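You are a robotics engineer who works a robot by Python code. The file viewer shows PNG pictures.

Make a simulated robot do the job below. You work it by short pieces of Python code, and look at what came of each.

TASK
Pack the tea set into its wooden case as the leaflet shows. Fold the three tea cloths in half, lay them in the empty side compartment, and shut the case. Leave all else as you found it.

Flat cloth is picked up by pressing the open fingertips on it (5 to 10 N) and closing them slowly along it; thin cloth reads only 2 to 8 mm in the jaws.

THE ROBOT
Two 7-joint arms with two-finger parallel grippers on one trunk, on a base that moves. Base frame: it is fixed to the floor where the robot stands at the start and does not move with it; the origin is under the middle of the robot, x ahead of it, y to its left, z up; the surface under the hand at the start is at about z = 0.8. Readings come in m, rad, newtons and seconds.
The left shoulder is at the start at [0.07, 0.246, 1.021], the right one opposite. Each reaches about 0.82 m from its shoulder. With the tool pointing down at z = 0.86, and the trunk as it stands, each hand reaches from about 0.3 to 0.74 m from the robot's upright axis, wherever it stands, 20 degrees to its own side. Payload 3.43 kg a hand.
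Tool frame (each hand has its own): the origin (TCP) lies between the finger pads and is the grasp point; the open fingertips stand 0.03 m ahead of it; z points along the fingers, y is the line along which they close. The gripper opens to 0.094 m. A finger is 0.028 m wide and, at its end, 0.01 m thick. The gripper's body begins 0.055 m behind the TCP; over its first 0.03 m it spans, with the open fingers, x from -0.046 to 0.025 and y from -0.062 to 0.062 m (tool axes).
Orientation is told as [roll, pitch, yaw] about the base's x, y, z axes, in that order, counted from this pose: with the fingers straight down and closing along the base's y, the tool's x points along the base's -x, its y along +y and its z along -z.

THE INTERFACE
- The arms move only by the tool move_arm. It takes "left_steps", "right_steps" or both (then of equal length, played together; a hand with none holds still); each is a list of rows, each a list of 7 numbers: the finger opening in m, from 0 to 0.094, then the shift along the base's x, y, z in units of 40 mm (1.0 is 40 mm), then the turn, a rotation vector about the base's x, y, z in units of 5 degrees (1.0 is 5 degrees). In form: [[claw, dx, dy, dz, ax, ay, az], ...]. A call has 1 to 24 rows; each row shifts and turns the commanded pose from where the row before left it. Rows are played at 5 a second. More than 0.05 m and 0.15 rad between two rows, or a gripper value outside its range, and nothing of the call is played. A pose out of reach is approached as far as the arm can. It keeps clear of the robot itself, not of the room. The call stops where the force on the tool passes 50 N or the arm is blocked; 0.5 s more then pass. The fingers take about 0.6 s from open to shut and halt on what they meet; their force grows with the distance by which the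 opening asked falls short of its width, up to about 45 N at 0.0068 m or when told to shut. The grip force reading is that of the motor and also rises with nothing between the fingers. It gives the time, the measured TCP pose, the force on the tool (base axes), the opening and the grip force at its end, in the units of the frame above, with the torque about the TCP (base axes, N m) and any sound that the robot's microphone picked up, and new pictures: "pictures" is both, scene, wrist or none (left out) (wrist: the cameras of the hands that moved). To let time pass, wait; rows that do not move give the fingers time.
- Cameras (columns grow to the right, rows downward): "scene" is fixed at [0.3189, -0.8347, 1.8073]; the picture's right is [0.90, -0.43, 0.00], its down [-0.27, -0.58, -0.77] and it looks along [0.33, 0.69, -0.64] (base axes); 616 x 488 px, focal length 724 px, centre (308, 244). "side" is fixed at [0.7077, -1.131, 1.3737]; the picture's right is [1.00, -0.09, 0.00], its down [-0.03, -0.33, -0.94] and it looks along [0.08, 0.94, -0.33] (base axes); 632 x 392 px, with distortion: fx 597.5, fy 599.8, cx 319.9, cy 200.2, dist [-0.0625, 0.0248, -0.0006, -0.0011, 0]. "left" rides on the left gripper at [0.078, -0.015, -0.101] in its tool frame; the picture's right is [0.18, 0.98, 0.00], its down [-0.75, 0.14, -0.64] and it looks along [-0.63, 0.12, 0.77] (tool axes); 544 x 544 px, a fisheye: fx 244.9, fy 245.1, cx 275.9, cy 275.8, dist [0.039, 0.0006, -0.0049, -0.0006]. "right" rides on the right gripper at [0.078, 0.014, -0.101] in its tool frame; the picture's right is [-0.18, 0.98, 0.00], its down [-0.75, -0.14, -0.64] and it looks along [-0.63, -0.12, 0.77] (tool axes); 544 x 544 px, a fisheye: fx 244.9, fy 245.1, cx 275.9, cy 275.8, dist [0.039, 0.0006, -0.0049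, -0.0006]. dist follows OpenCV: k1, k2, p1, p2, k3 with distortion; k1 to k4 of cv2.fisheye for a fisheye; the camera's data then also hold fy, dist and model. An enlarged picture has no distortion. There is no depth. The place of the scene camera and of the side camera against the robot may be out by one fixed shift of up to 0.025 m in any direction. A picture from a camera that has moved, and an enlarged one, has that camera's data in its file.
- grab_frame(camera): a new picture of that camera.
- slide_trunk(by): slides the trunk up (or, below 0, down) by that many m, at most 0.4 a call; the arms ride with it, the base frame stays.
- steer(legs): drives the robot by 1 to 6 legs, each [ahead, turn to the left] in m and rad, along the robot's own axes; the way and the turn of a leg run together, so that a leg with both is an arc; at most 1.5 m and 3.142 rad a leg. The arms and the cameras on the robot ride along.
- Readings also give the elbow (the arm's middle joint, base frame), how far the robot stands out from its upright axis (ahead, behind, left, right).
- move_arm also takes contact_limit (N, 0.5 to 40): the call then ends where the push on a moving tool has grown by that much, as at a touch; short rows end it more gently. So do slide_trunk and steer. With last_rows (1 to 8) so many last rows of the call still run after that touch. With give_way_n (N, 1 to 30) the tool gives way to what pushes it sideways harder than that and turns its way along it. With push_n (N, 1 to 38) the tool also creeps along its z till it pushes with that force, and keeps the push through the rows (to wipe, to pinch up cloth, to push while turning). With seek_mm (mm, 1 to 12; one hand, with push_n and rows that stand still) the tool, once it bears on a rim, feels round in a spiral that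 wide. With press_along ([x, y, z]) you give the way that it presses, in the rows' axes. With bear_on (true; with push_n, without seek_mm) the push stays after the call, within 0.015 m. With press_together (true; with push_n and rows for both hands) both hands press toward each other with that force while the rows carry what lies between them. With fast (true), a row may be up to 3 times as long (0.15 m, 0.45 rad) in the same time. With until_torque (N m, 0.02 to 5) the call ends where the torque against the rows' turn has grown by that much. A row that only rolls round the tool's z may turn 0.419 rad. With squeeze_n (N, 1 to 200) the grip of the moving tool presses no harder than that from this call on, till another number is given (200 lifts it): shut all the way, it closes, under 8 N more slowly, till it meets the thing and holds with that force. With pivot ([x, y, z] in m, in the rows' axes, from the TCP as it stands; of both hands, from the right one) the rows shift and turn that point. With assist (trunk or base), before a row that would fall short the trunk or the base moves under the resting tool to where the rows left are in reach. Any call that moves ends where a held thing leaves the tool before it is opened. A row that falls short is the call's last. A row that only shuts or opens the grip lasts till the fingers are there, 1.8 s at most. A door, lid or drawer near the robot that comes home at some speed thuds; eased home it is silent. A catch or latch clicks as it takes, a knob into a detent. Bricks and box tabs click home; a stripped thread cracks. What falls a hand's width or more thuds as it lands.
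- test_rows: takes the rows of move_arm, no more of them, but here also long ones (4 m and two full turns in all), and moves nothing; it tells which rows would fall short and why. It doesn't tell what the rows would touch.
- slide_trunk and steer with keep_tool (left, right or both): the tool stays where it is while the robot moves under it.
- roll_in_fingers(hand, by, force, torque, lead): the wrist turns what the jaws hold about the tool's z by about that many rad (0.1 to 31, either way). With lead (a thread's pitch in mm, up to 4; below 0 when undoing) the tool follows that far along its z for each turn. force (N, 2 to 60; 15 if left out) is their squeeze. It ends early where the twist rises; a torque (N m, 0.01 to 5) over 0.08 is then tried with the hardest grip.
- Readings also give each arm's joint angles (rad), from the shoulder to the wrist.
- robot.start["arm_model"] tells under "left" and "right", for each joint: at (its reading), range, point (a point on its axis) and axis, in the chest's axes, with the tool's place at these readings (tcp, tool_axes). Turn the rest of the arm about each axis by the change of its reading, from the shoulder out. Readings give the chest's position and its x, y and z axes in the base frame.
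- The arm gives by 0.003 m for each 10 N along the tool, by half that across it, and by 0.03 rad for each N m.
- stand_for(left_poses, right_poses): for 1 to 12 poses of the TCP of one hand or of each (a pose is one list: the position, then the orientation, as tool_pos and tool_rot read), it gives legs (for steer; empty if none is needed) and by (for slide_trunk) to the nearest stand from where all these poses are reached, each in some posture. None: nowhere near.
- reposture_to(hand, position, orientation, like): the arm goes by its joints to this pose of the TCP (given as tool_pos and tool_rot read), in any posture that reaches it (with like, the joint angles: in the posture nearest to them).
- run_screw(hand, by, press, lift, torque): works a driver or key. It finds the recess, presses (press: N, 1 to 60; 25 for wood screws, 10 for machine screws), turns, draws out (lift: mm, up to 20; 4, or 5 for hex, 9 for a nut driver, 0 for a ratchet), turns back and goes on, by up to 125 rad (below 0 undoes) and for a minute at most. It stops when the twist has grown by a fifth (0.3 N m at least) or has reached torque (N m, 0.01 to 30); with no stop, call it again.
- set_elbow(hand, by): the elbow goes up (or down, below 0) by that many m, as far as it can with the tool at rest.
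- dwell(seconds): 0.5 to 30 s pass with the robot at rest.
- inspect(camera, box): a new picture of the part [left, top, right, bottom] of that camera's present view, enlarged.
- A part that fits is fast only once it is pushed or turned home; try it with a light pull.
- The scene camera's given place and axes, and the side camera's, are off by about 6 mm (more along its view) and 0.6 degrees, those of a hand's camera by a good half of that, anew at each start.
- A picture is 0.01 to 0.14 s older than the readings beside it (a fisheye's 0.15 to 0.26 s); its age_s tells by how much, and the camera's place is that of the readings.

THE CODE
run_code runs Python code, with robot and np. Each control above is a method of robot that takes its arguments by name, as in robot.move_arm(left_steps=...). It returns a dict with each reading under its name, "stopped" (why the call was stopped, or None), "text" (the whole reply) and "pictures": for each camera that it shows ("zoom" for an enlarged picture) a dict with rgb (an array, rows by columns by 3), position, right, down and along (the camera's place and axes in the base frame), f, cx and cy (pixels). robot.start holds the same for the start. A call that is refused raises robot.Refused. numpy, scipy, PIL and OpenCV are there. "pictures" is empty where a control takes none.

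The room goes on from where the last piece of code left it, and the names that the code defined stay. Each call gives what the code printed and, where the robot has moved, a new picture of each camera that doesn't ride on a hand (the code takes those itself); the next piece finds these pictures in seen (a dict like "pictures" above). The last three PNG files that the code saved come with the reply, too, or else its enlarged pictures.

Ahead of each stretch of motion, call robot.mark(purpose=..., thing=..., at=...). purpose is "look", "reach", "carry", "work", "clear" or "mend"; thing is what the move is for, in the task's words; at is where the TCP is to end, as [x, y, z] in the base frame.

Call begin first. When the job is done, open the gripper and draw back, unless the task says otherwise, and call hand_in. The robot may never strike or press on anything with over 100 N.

Request:
begin()

```text
The code runs in /workdir/runs/start0.
t: 0.0
left_tool_pos: [0.4245, 0.4149, 1.2263]
left_tool_rot: [-0.002, -0.002, 0.002]
left_wrist_force: [0.0, 0.0, 0.0]
left_torque: [0.0, 0.0, 0.0]
left_finger_gap: 0.0939
left_gripper_force: 0.0
left_joint angles: [2.951, 0.717, 0.564, 1.148, 1.023, 2.861, 1.958]
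left_elbow: [0.138, 0.425, 1.241]
right_tool_pos: [0.585, -0.0459, 1.1278]
right_tool_rot: [0.0, -0.002, 0.0]
right_wrist_force: [0.0, 0.0, 0.0]
right_torque: [0.0, 0.0, 0.0]
right_finger_gap: 0.0939
right_gripper_force: 0.0
right_joint angles: [2.197, -0.269, 0.531, 0.213, 0.749, -2.587, 1.457]
right_elbow: [0.308, -0.155, 1.162]
trunk travel left (down, up): [-0.601, 0.239]
robot x, y, heading: [0.0015, 0.0026, 0.004]
stands out: [0.63, 0.27, 0.5, 0.31]
chest position: [0.0001, 0.0002, 1.0211]
chest axes: [[1.0, 0.0, -0.0001], [0.0, 1.0, -0.0002], [0.0001, 0.0002, 1.0]]
at 0 s; pictures: scene, side
```

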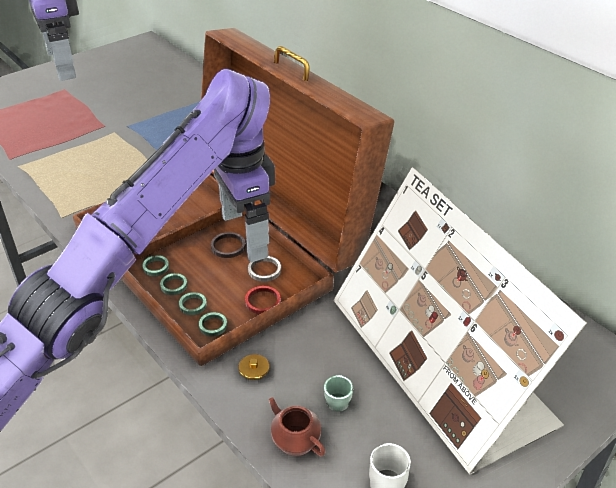

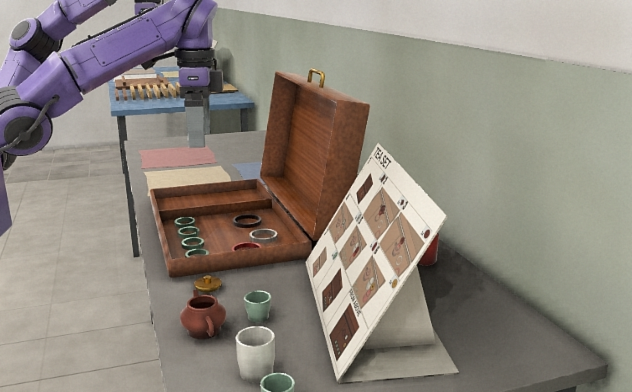

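```python
from PIL import Image
import json
print({k:(v if k not in('pictures',) else None) for k,v in robot.start.items()})
def save(p,name,scale=1):
    im=Image.fromarray(p['rgb'])
    if scale!=1: im=im.resize((int(im.width*scale),int(im.height*scale)),Image.LANCZOS)
    im.save(name)
r=robot.inspect(camera='scene',box=[330,160,600,480])
print(r['text']); print({k:v for k,v in r['pictures']['zoom'].items() if k!='rgb'}, r['pictures']['zoom']['rgb'].shape)
save(r['pictures']['zoom'],'a.png')
L=robot.grab_frame(camera='left');R=robot.grab_frame(camera='right')
save(L['pictures']['left'],'b.png',1.5);save(R['pictures']['right'],'c.png',1.5)
print({k:v for k,v in R['pictures']['right'].items() if k!='rgb'})
```

```text
{'stopped': None, 'text': 't: 0.0\nleft_tool_pos: [0.4245, 0.4149, 1.2263]\nleft_tool_rot: [-0.002, -0.002, 0.002]\nleft_wrist_force: [0.0, 0.0, 0.0]\nleft_torque: [0.0, 0.0, 0.0]\nleft_finger_gap: 0.0939\nleft_gripper_force: 0.0\nleft_joint angles: [2.951, 0.717, 0.564, 1.148, 1.023, 2.861, 1.958]\nleft_elbow: [0.138, 0.425, 1.241]\nright_tool_pos: [0.585, -0.0459, 1.1278]\nright_tool_rot: [0.0, -0.002, 0.0]\nright_wrist_force: [0.0, 0.0, 0.0]\nright_torque: [0.0, 0.0, 0.0]\nright_finger_gap: 0.0939\nright_gripper_force: 0.0\nright_joint angles: [2.197, -0.269, 0.531, 0.213, 0.749, -2.587, 1.457]\nright_elbow: [0.308, -0.155, 1.162]\ntrunk travel left (down, up): [-0.601, 0.239]\nrobot x, y, heading: [0.0015, 0.0026, 0.004]\nstands out: [0.63, 0.27, 0.5, 0.31]\nchest position: [0.0001, 0.0002, 1.0211]\nchest axes: [[1.0, 0.0, -0.0001], [0.0, 1.0, -0.0002], [0.0001, 0.0002, 1.0]]', 't': 0.0, 'left_tool_pos': [0.4245, 0.4149, 1.2263], 'left_tool_rot': [-0.002, -0.002, 0.002], 'left_wrist_force': [0.0, 0.0, 0.0], 'left_torque': [0.0, 0.0, 0.0], 'left_finger_gap':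 0.0939, 'left_gripper_force': 0.0, 'left_joint angles': [2.951, 0.717, 0.564, 1.148, 1.023, 2.861, 1.958], 'left_elbow': [0.138, 0.425, 1.241], 'right_tool_pos': [0.585, -0.0459, 1.1278], 'right_tool_rot': [0.0, -0.002, 0.0], 'right_wrist_force': [0.0, 0.0, 0.0], 'right_torque': [0.0, 0.0, 0.0], 'right_finger_gap': 0.0939, 'right_gripper_force': 0.0, 'right_joint angles': [2.197, -0.269, 0.531, 0.213, 0.749, -2.587, 1.457], 'right_elbow': [0.308, -0.155, 1.162], 'trunk travel left (down, up)': [-0.601, 0.239], 'robot x, y, heading': [0.0015, 0.0026, 0.004], 'stands out': [0.63, 0.27, 0.5, 0.31], 'chest position': [0.0001, 0.0002, 1.0211], 'chest axes': [[1.0, 0.0, -0.0001], [0.0, 1.0, -0.0002], [0.0001, 0.0002, 1.0]], 'pictures': None, 'arm_model': {'left': {'at': [2.95065, 0.71768, 0.56409, 1.14773, 1.02276, 2.86112, 1.95878], 'range': [[-1.15192, 2.96706], [-0.40143, 2.56563], [-2.56563, 2.56563], [0.03491, 2.51327], [-2.86234, 2.86234], [-2.86234, 2.86234], [-3.00197, 3.00197]], 'point': [[0.0699, 0.1769, 0.0001], [0.0699, 0.2461, 0.0001], [0.0823, 0.3032, 0.0644], [0.1378, 0.4245, 0.2198], [0.2245, 0.4368, 0.2881], [0.4238, 0.4147, 0.3955], [0.4239, 0.4146, 0.3405]], 'axis': [[0.0, -1.0, -0.0002], [-0.9818, 0.0, 0.1897], [-0.1429, -0.6575, -0.7397], [0.4195, 0.6367, -0.647], [-0.876, 0.0973, -0.4723], [-0.8032, 0.3268, 0.4981], [-0.0021, 0.0012, 1.0]], 'slides': [False, False, False, False, False, False, False], 'tcp': [0.4242, 0.4144, 0.2055], 'tool_axes': [[-1.0, -0.0018, -0.0021], [-0.0018, 1.0, -0.0012], [0.0021, -0.0012, -1.0]]}, 'right': {'at': [2.19772, -0.26861, 0.53093, 0.21293, 0.74892, -2.58658, 1.45805], 'range': [[-1.15192, 2.96706], [-0.40143, 2.56563], [-2.56563, 2.56563], [0.03491, 2.51327], [-2.86234, 2.86234], [-2.86234, 2.86234], [-3.00197, 3.00197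]], 'point': [[0.0699, -0.1773, 0.0], [0.0699, -0.2465, 0.0], [0.1377, -0.2234, 0.0492], [0.3077, -0.1552, 0.1408], [0.3917, -0.1289, 0.2085], [0.5844, -0.0465, 0.297], [0.5845, -0.0464, 0.242]], 'axis': [[0.0, -1.0, -0.0002], [0.5868, 0.0001, -0.8097], [0.7807, 0.2652, 0.5658], [-0.4824, 0.8314, 0.2758], [0.847, 0.3624, 0.3889], [0.8613, -0.0977, -0.4987], [0.0018, 0.0006, -1.0]], 'slides': [False, False, False, False, False, False, False], 'tcp': [0.5847, -0.0463, 0.107], 'tool_axes': [[-1.0, 0.0006, -0.0018], [0.0006, 1.0, 0.0006], [0.0018, 0.0006, -1.0]]}}}
1.52 times; it has an f, cx and cy of its own
{'position': array([ 0.3189, -0.8347,  1.8073]), 'right': array([ 0.9037, -0.4281,  0.    ]), 'down': array([-0.2739, -0.5782, -0.7686]), 'along': array([ 0.329 ,  0.6946, -0.6398]), 'f': 1103.3, 'cx': 146.3, 'cy': 128.1, 'age_s': 0.037} (488, 616, 3)
{'position': array([ 0.5069, -0.0314,  1.2282]), 'right': array([1.848e-01, 9.828e-01, 5.000e-04]), 'down': array([ 0.7531, -0.142 ,  0.6423]), 'along': array([ 0.6313, -0.1183, -0.7665]), 'f': 244.9, 'cx': 275.9, 'cy': 275.8, 'fy': 245.1, 'dist': array([ 0.039 ,  0.0006, -0.0049, -0.0006]), 'model': 'fisheye', 'age_s': 0.218}
at 0 s; pictures: a.png, b.png, c.png
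```

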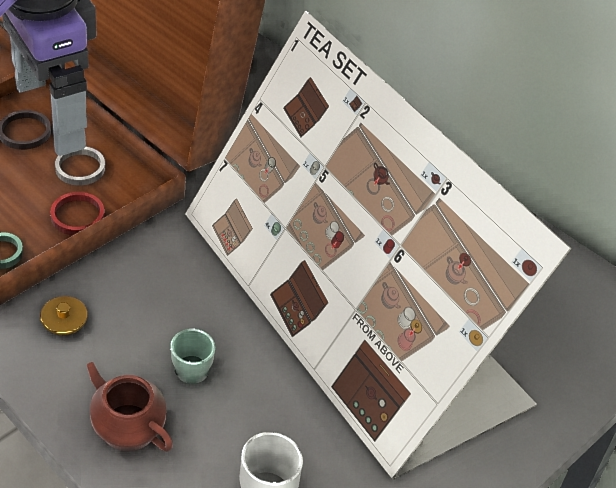

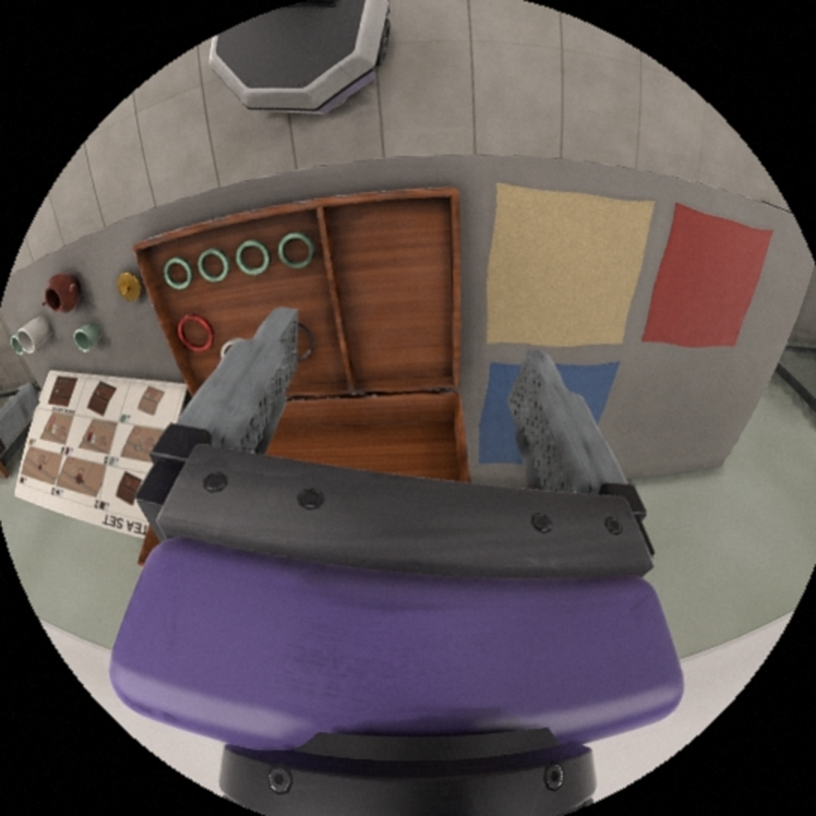

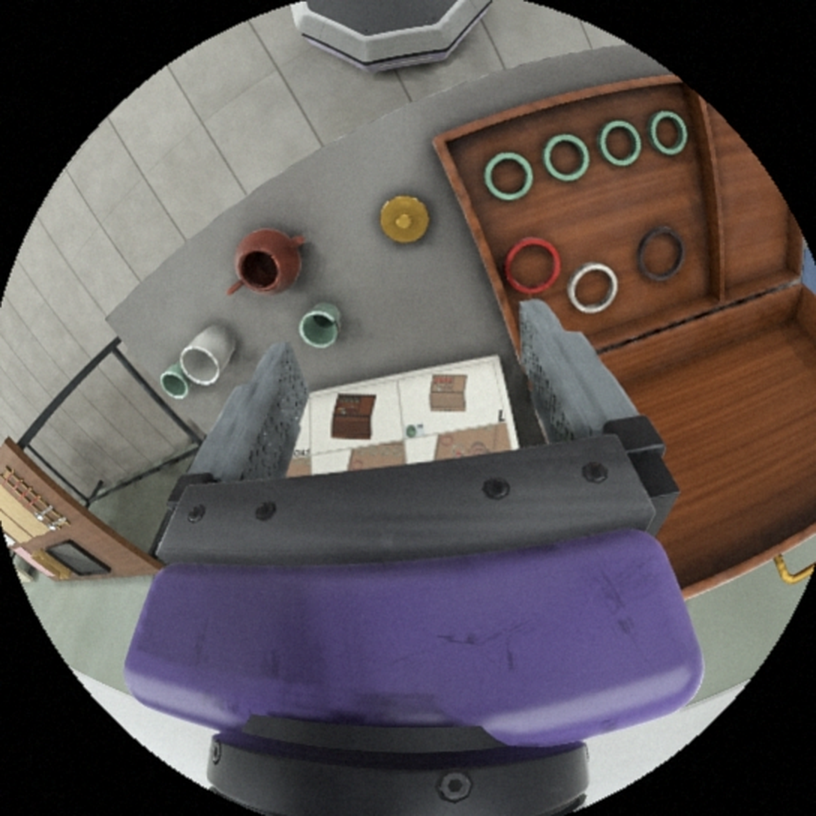

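```python
import cv2
def zoom(cam,box):
    r=robot.inspect(camera=cam,box=box); return r['pictures']['zoom']
z1=zoom('scene',[385,195,505,290]); save(z1,'a.png',1.5)
z2=zoom('scene',[455,275,575,390]); save(z2,'b.png',1.5)
z3=zoom('scene',[400,360,500,460]); save(z3,'c.png',1.5)
```

```text
at 0 s; pictures: a.png, b.png, c.png
```

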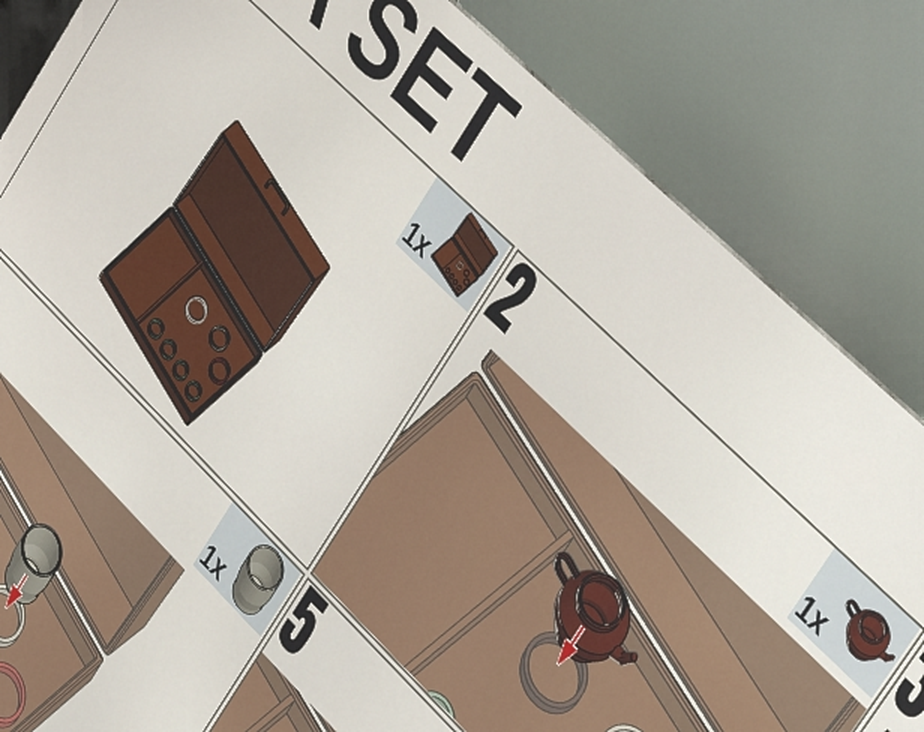

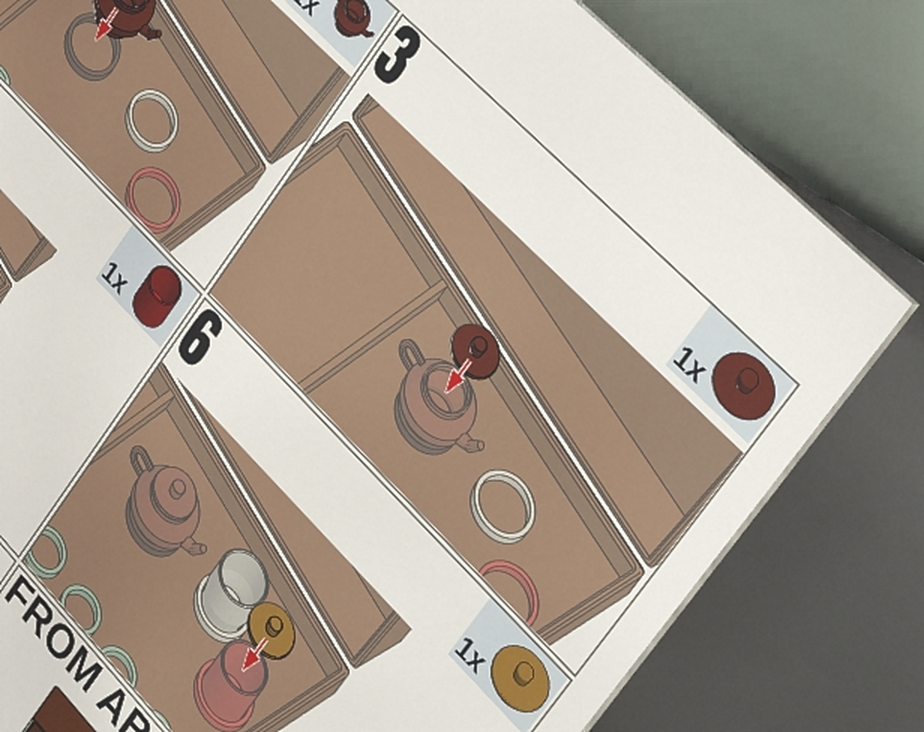

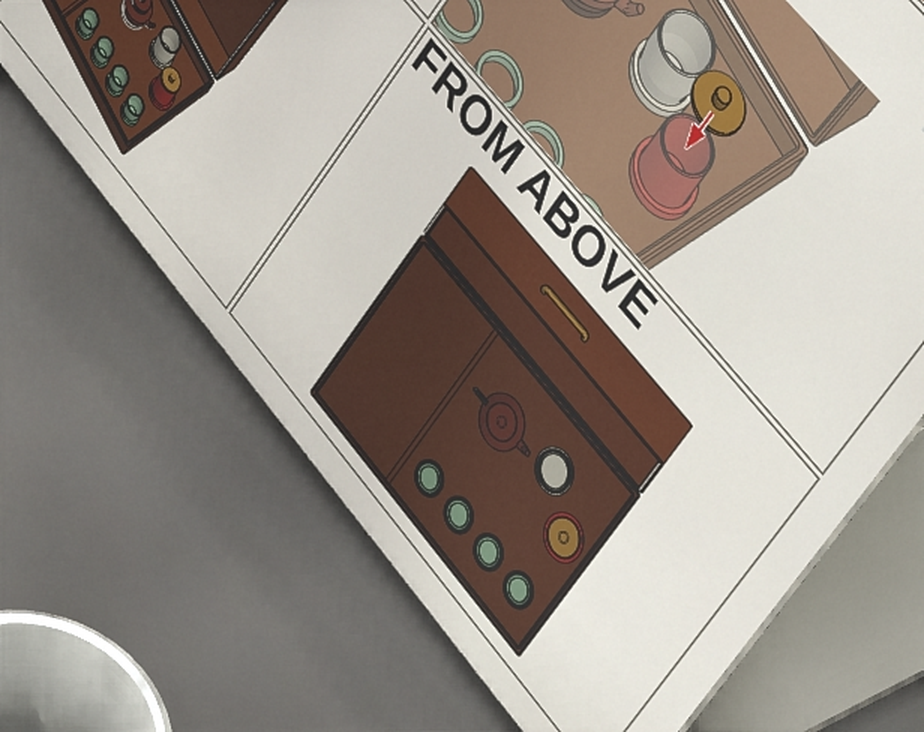

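```python
z1=zoom('scene',[345,235,455,345]); save(z1,'a.png',1.5)
z2=zoom('scene',[340,285,440,385]); save(z2,'b.png',1.5)
z3=zoom('side',[380,190,500,290]); save(z3,'c.png',1.5)
```

```text
at 0 s; pictures: a.png, b.png, c.png
```

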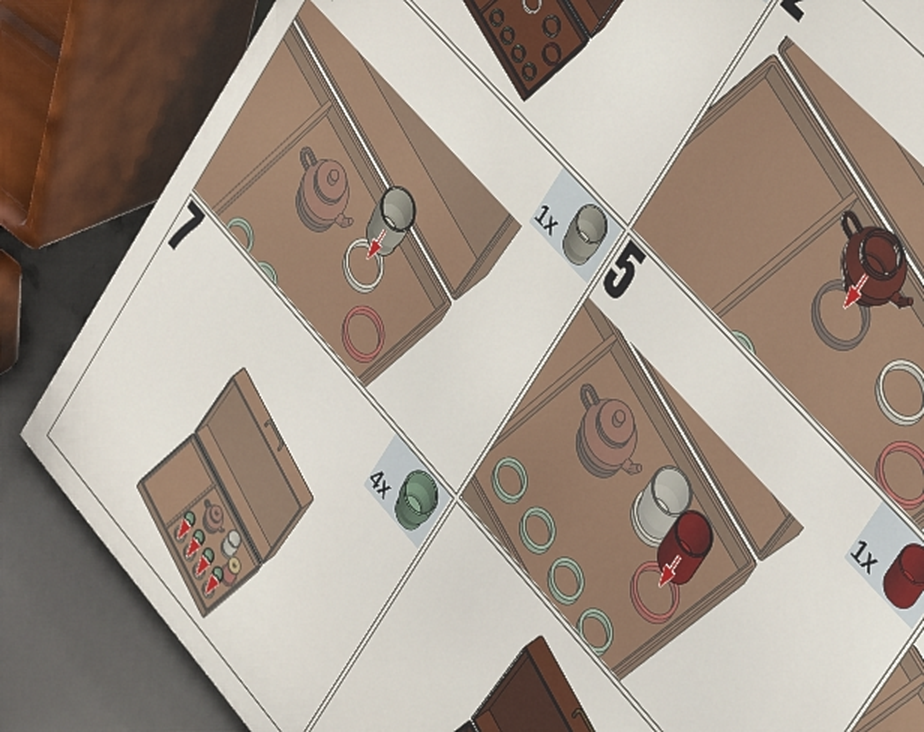

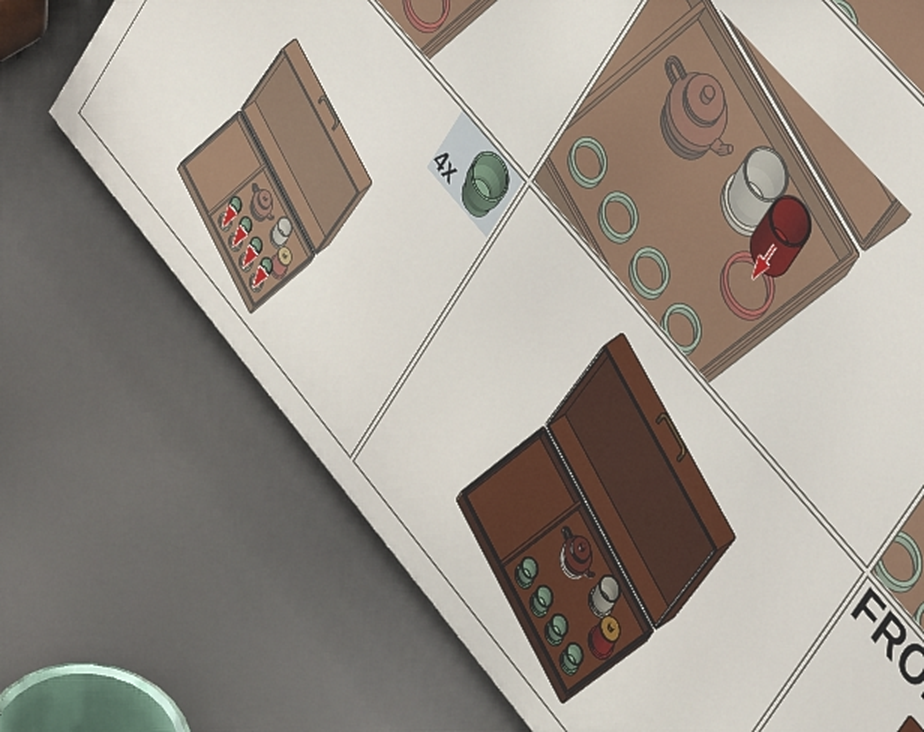

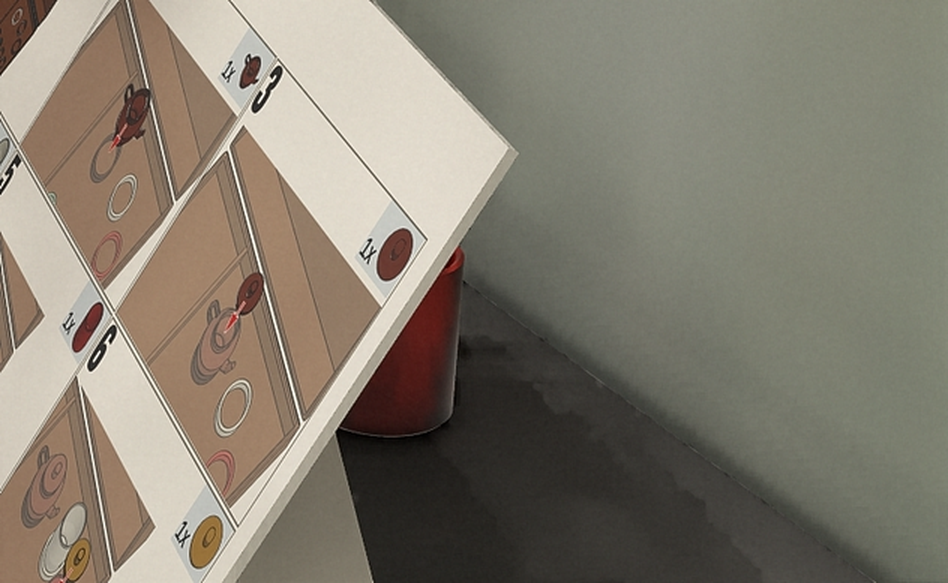

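```python
def ray(p,u,v):
    f=p['f']; fy=p.get('fy',f)
    K=np.array([[f,0,p['cx']],[0,fy,p['cy']],[0,0,1.]])
    pt=np.array([[[u,v]]],float)
    if p.get('model')=='fisheye':
        x=(u-p['cx'])/f; y=(v-p['cy'])/fy; td=np.hypot(x,y); k=p['dist']; th=td
        for i in range(20):
            th=td/(1+k[0]*th**2+k[1]*th**4+k[2]*th**6+k[3]*th**8)
        d=np.array([np.sin(th)*x/max(td,1e-9),np.sin(th)*y/max(td,1e-9),np.cos(th)])
    elif p.get('dist') is not None and np.any(p['dist']):
        x,y=cv2.undistortPoints(pt,K,np.array(p['dist'],float))[0,0]; d=np.array([x,y,1.])
    else:
        d=np.array([(u-p['cx'])/f,(v-p['cy'])/fy,1.])
    w=d[0]*np.array(p['right'])+d[1]*np.array(p['down'])+d[2]*np.array(p['along'])
    return np.array(p['position'],float),w/np.linalg.norm(w)
def onz(p,u,v,z):
    o,d=ray(p,u,v); return o+d*(z-o[2])/d[2]
def proj(p,X):
    X=np.atleast_2d(np.array(X,float))-np.array(p['position'])
    c=np.stack([X@np.array(p['right']),X@np.array(p['down']),X@np.array(p['along'])],1)
    f=p['f']; fy=p.get('fy',f)
    if p.get('model')=='fisheye':
        r=np.hypot(c[:,0],c[:,1]); th=np.arctan2(r,c[:,2]); k=p['dist']
        td=th*(1+k[0]*th**2+k[1]*th**4+k[2]*th**6+k[3]*th**8)
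        x=c[:,0]/np.maximum(r,1e-9)*td; y=c[:,1]/np.maximum(r,1e-9)*td
    else:
        x=c[:,0]/c[:,2]; y=c[:,1]/c[:,2]
        if p.get('dist') is not None and np.any(p['dist']):
            k1,k2,p1,p2,k3=p['dist']; r2=x*x+y*y; s=1+k1*r2+k2*r2**2+k3*r2**3
            x,y=x*s+2*p1*x*y+p2*(r2+2*x*x), y*s+p1*(r2+2*y*y)+2*p2*x*y
    return np.stack([p['cx']+f*x,p['cy']+fy*y],1)
def tri(*obs):
    A=np.zeros((3,3));b=np.zeros(3);rs=[]
    for p,u,v in obs:
        o,d=ray(p,u,v); M=np.eye(3)-np.outer(d,d); A+=M;b+=M@o; rs.append((o,M))
    X=np.linalg.solve(A,b)
    return X,[round(float(np.linalg.norm(M@(X-o))),4) for o,M in rs]
np.set_printoptions(precision=4,suppress=True,linewidth=150)
S0=robot.start['pictures']['scene']; D0=robot.start['pictures']['side']
L0=L['pictures']['left'];R0=R['pictures']['right']
print({k:v for k,v in D0.items() if k!='rgb'})
def ortho(p,x0,x1,y0,y1,z,res=0.001):
    # top view: image up=+x, image right=-y
    xs=np.arange(x1,x0,-res); ys=np.arange(y1,y0,-res)
    Y,X=np.meshgrid(ys,xs); P=np.stack([X.ravel(),Y.ravel(),np.full(X.size,z)],1)
    uv=proj(p,P).astype(np.float32).reshape(X.shape+(2,))
    return cv2.remap(p['rgb'],uv[...,0],uv[...,1],cv2.INTER_CUBIC)
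def grid(im,x0,x1,y0,y1,res,step=0.1):
    im=im.copy()
    for x in np.arange(np.ceil(x0/step)*step,x1,step):
        r=int(round((x1-x)/res)); im[r:r+1,::3]=(255,255,0); cv2.putText(im,'%.2f'%x,(2,r-2),0,0.4,(255,255,0),1)
    for y in np.arange(np.ceil(y0/step)*step,y1,step):
        c=int(round((y1-y)/res)); im[::3,c:c+1]=(255,255,0); cv2.putText(im,'%.2f'%y,(c+2,12),0,0.4,(255,255,0),1)
    return im
for nm,p in(('a',L0),('b',R0),('c',S0)):
    b=(0.2,1.25,-0.6,1.0)
    Image.fromarray(grid(ortho(p,*b,0.8,0.0015),*b,0.0015)).save(nm+'.png')
print('caddy base', onz(z3,400/1.5,436/1.5,0.8))
```

```text
{'position': array([ 0.7077, -1.131 ,  1.3737]), 'right': array([ 0.9961, -0.0881,  0.    ]), 'down': array([-0.029 , -0.3278, -0.9443]), 'along': array([ 0.0832,  0.9406, -0.329 ]), 'f': 597.5, 'cx': 319.9, 'cy': 200.2, 'fy': 599.8, 'dist': array([-0.0625,  0.0248, -0.0006, -0.0011,  0.    ]), 'model': 'radial', 'age_s': 0.028}
caddy base [1.054  0.0514 0.8   ]
at 0 s; pictures: a.png, b.png, c.png
```

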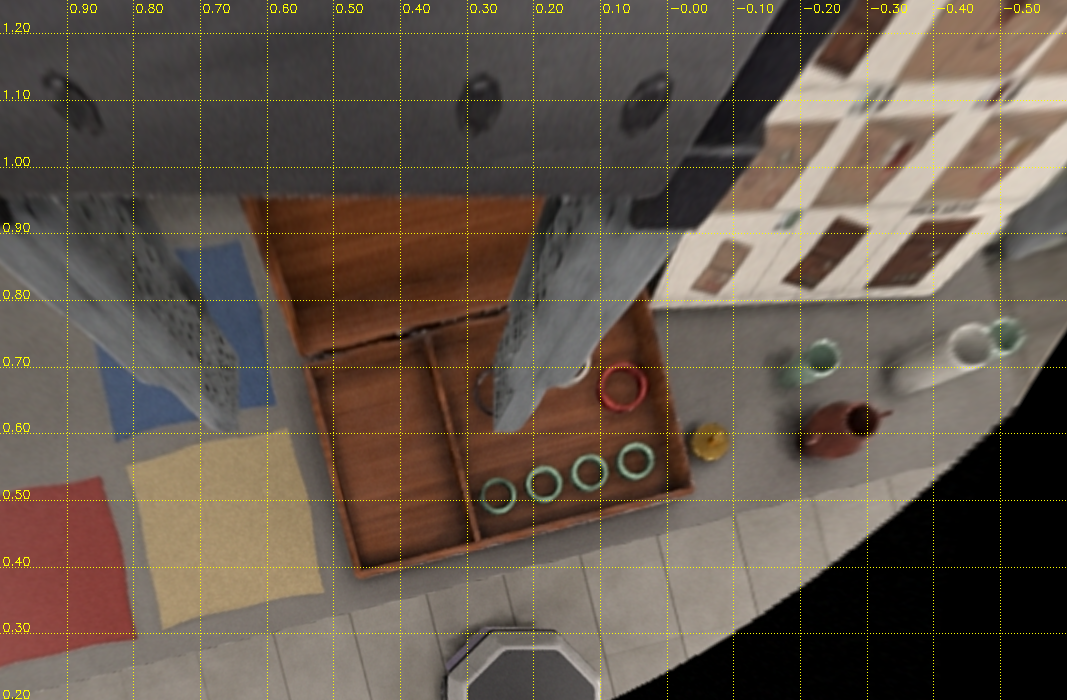

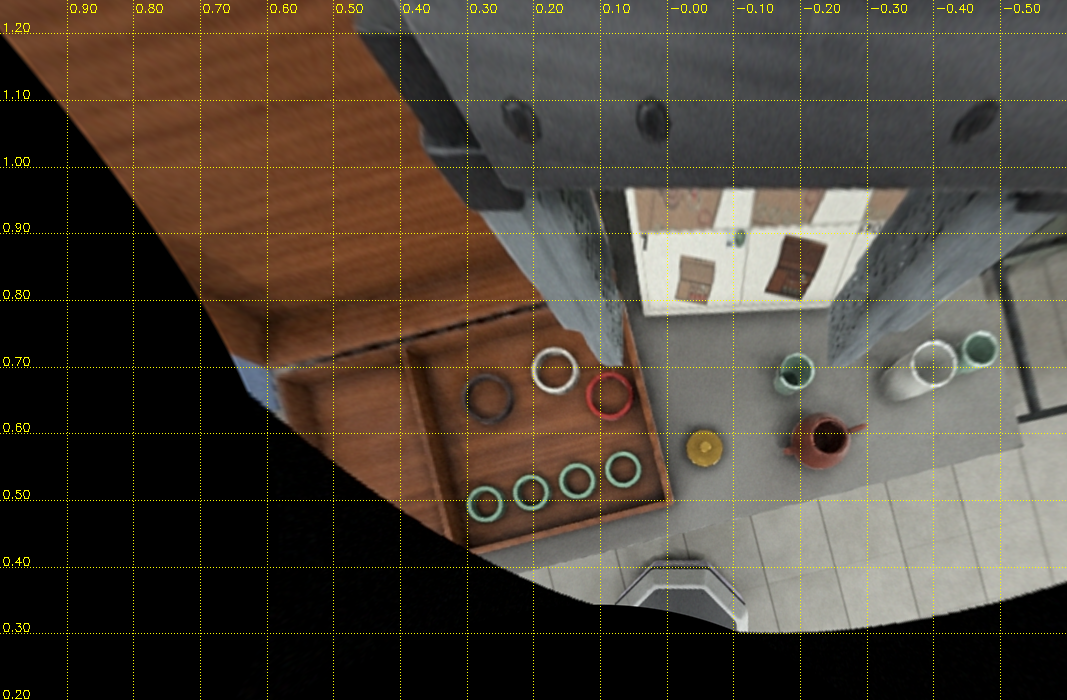

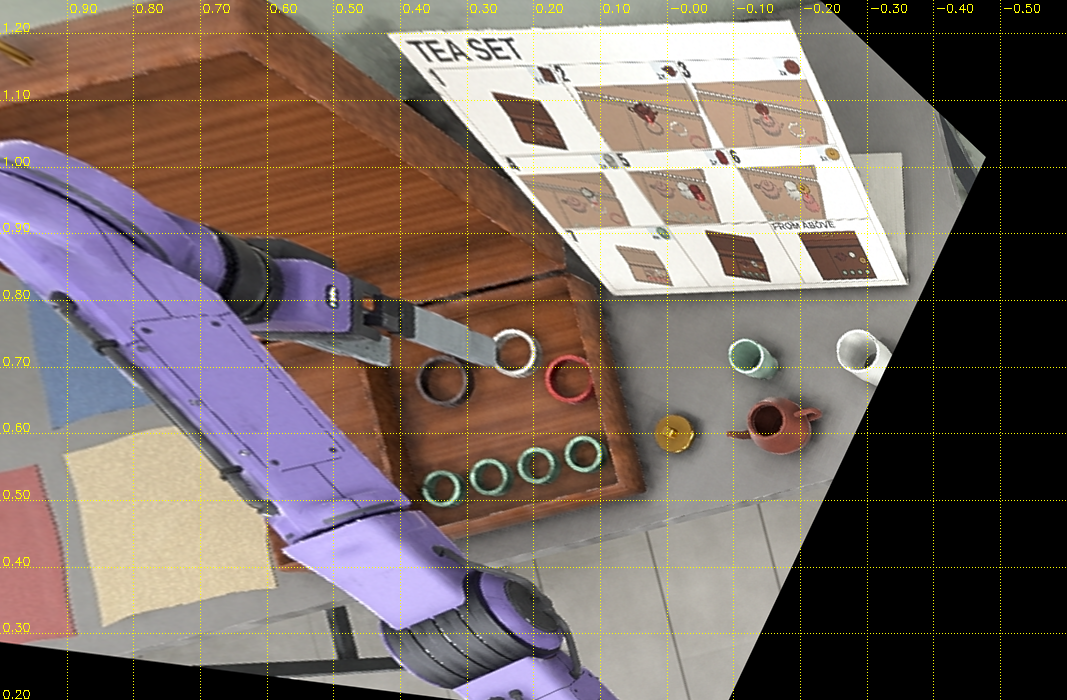

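```python
zs=zoom('scene',[225,345,425,488]); save(zs,'a.png',1.7)
zd=zoom('side',[165,262,345,392]); save(zd,'b.png',1.7)
zr=zoom('right',[90,110,310,290]); save(zr,'c.png',1.7)
```

```text
at 0 s; pictures: a.png, b.png, c.png
```

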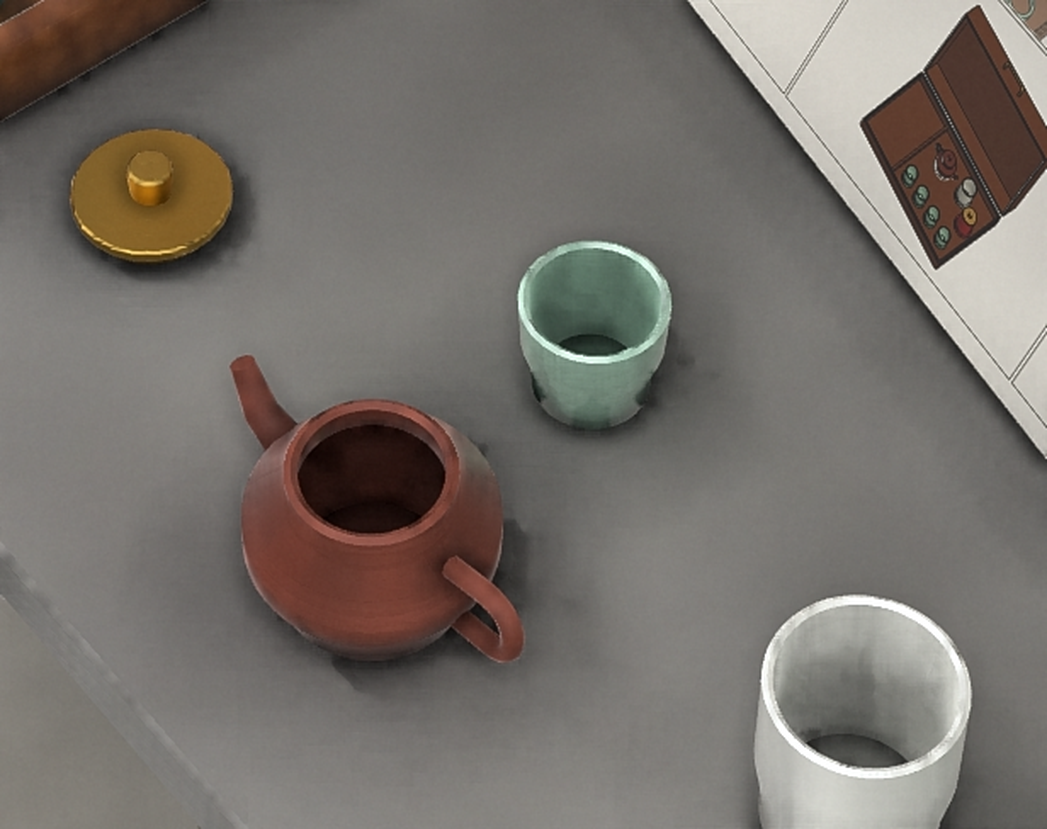

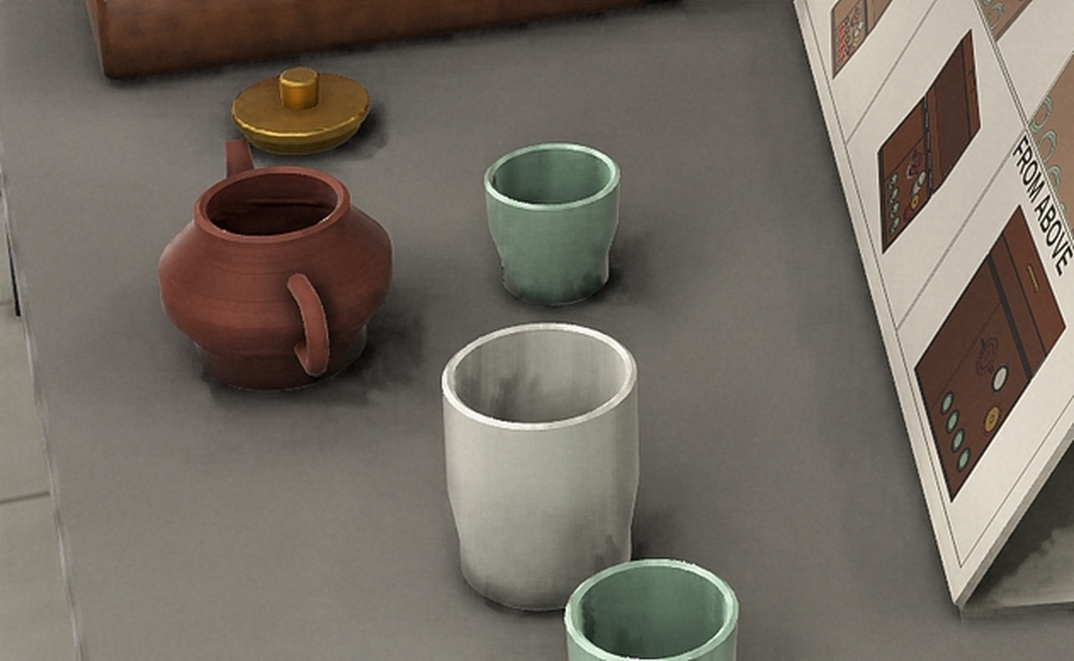

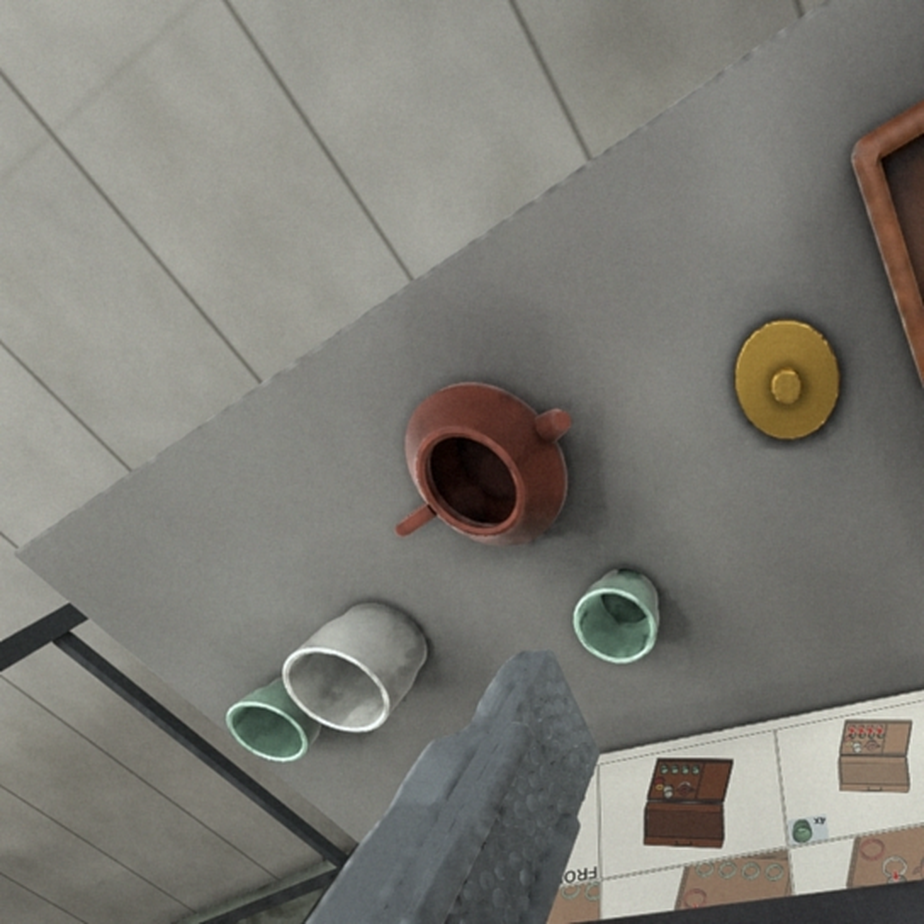

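```python
def O(p,u,v,s=1.7): return (p,(u+.5)/s-.5,(v+.5)/s-.5)
F={'gold':[O(zs,150,165),O(zd,299,76),O(zr,787,386)],
'pot':[O(zs,372,472),O(zd,272,203),O(zr,470,482)],
'cup1':[O(zs,594,301),O(zd,552,176),O(zr,615,625)],
'jug':[O(zs,866,686),O(zd,540,376),O(zr,336,690)],
'spout':[O(zs,243,362),O(zd,237,143),O(zr,558,420)],
'cup2':[O(zd,652,610),O(zr,267,731)]}
for k,v in F.items():
    print(k,tri(*v))
    if len(v)==3: print('   ',tri(v[0],v[1]),tri(v[0],v[2]),tri(v[1],v[2]))
zs2=zoom('scene',[60,170,360,380]); save(zs2,'a.png',1.7)
zd2=zoom('side',[130,130,350,285]); save(zd2,'b.png',1.7)
zr2=zoom('right',[270,30,530,260]); save(zr2,'c.png',1.7)
```

```text
gold (array([ 0.5805, -0.0511,  0.8491]), [0.0118, 0.006, 0.0083])
    (array([ 0.585 , -0.0417,  0.8432]), [0.0079, 0.0079]) (array([ 0.578 , -0.0535,  0.8646]), [0.0082, 0.0082]) (array([ 0.5767, -0.0532,  0.8427]), [0.0032, 0.0032])
pot (array([ 0.5876, -0.2062,  0.8749]), [0.0104, 0.0034, 0.0081])
    (array([ 0.5916, -0.2068,  0.8762]), [0.0066, 0.0066]) (array([ 0.5875, -0.2053,  0.8796]), [0.0089, 0.0089]) (array([ 0.5831, -0.2072,  0.8713]), [0.003, 0.003])
cup1 (array([ 0.6799, -0.1699,  0.8607]), [0.0127, 0.0027, 0.0116])
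    (array([ 0.6856, -0.1676,  0.8614]), [0.0071, 0.0071]) (array([ 0.6781, -0.1696,  0.8658]), [0.0119, 0.0119]) (array([ 0.6751, -0.1715,  0.8562]), [0.0054, 0.0054])
jug (array([ 0.6796, -0.3341,  0.8794]), [0.0117, 0.0013, 0.0106])
    (array([ 0.6839, -0.3368,  0.8844]), [0.0062, 0.0062]) (array([ 0.6797, -0.3336,  0.8804]), [0.0112, 0.0112]) (array([ 0.6743, -0.334 ,  0.8763]), [0.0047, 0.0047])
spout (array([ 0.5699, -0.1541,  0.8735]), [0.0107, 0.0053, 0.0075])
    (array([ 0.5739, -0.1493,  0.8702]), [0.0074, 0.0074]) (array([ 0.569 , -0.1534,  0.8827]), [0.008, 0.008]) (array([ 0.566 , -0.1565,  0.8684]), [0.0028, 0.0028])
cup2 (array([ 0.7056, -0.4172,  0.8509]), [0.005, 0.005])
at 0 s; pictures: a.png, b.png, c.png
```

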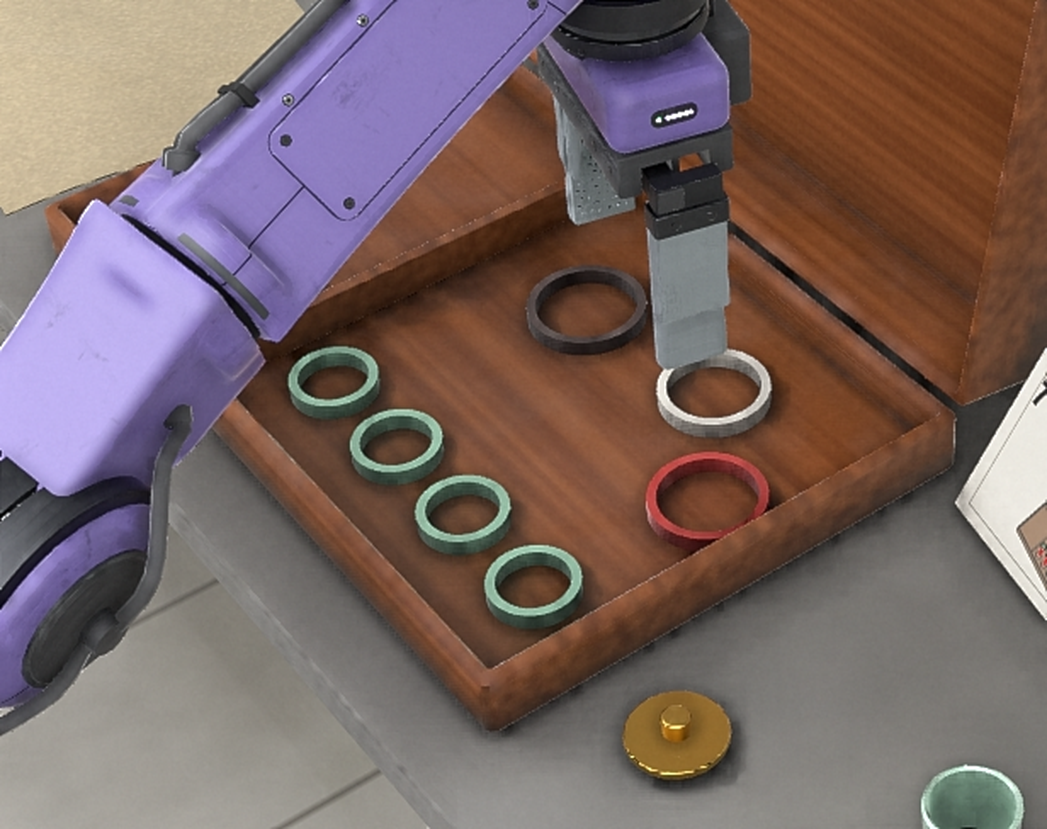

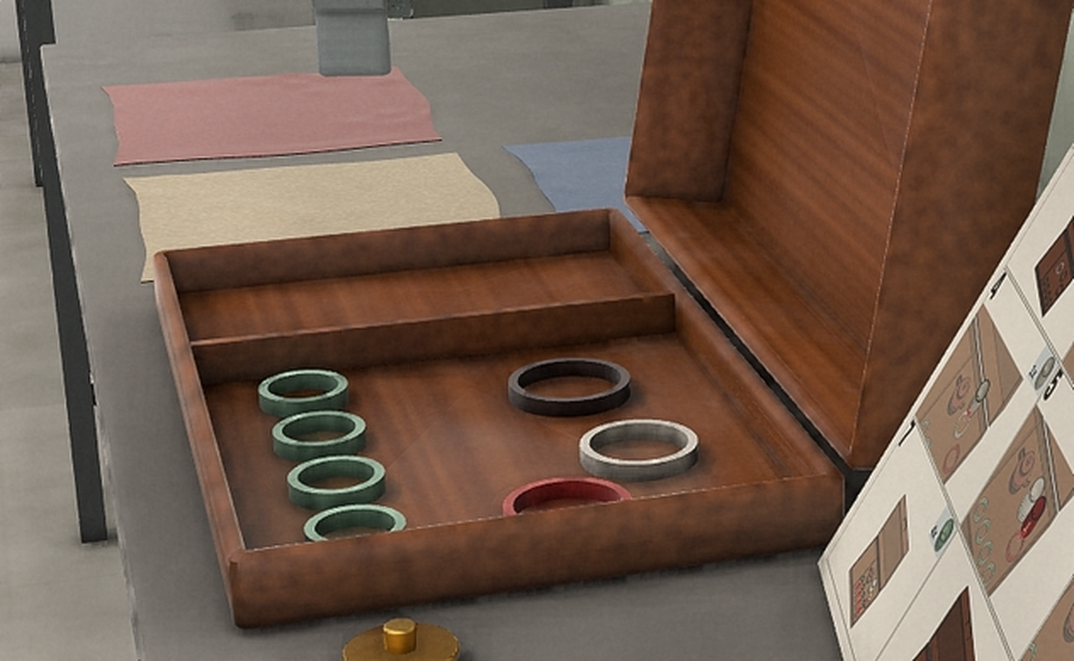

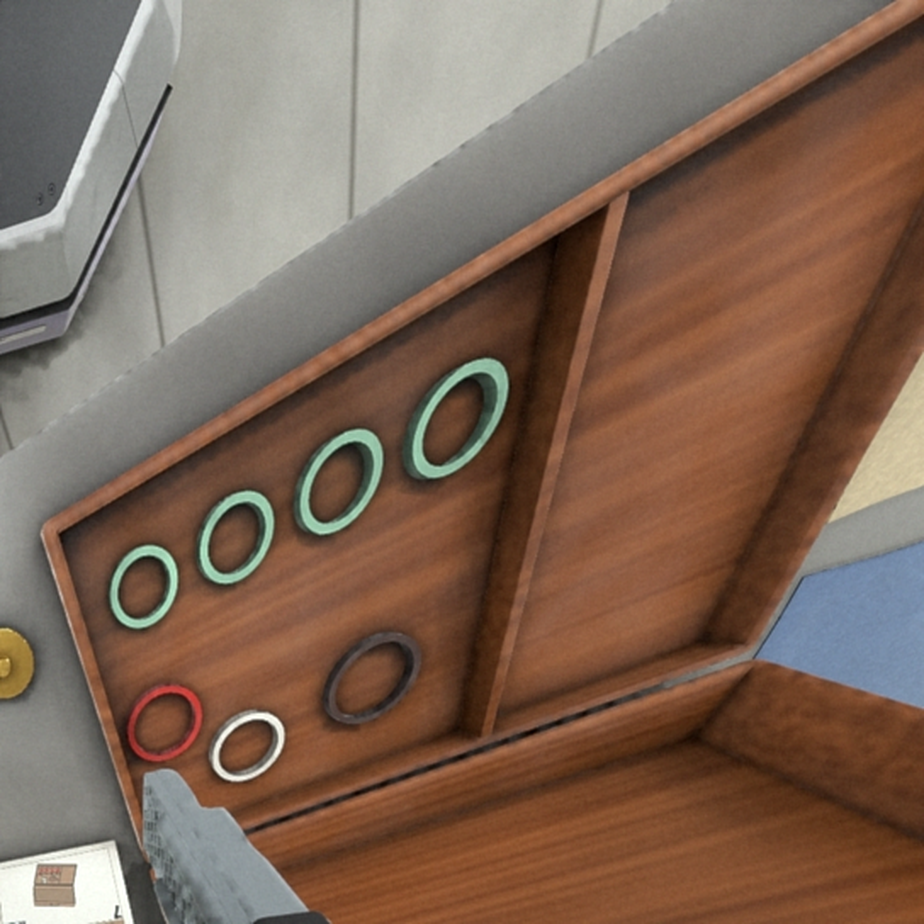

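```python
from scipy.spatial.transform import Rotation as Rot
from scipy.optimize import least_squares
R_DOWN=np.diag([-1.,1,-1])
def toolR(rot): return Rot.from_euler('xyz',rot).as_matrix()@R_DOWN
state=dict(robot.start)
def tag(p,cam,st=None):
    st=st or state
    p['cam']=cam
    if cam in('left','right'):
        p['tp']=np.array(st[cam+'_tool_pos'],float); p['tR']=toolR(st[cam+'_tool_rot'])
    return p
def zoom(cam,box):
    r=robot.inspect(camera=cam,box=[int(b) for b in box]); return tag(r['pictures']['zoom'],cam)
def grab(cam):
    return tag(robot.grab_frame(camera=cam)['pictures'][cam],cam)
for p,c in((S0,'scene'),(D0,'side'),(L0,'left'),(R0,'right'),(zs,'scene'),(zd,'side'),(zr,'right'),(zs2,'scene'),(zd2,'side'),(zr2,'right')): tag(p,c)
zl=zoom('left',[70,110,330,290]); save(zl,'a.png',1.7)
zl2=zoom('left',[270,95,540,330]); save(zl2,'b.png',1.7)
zs3=zoom('scene',[0,20,260,230]); save(zs3,'c.png',1.7)
```

```text
at 0 s; pictures: a.png, b.png, c.png
```

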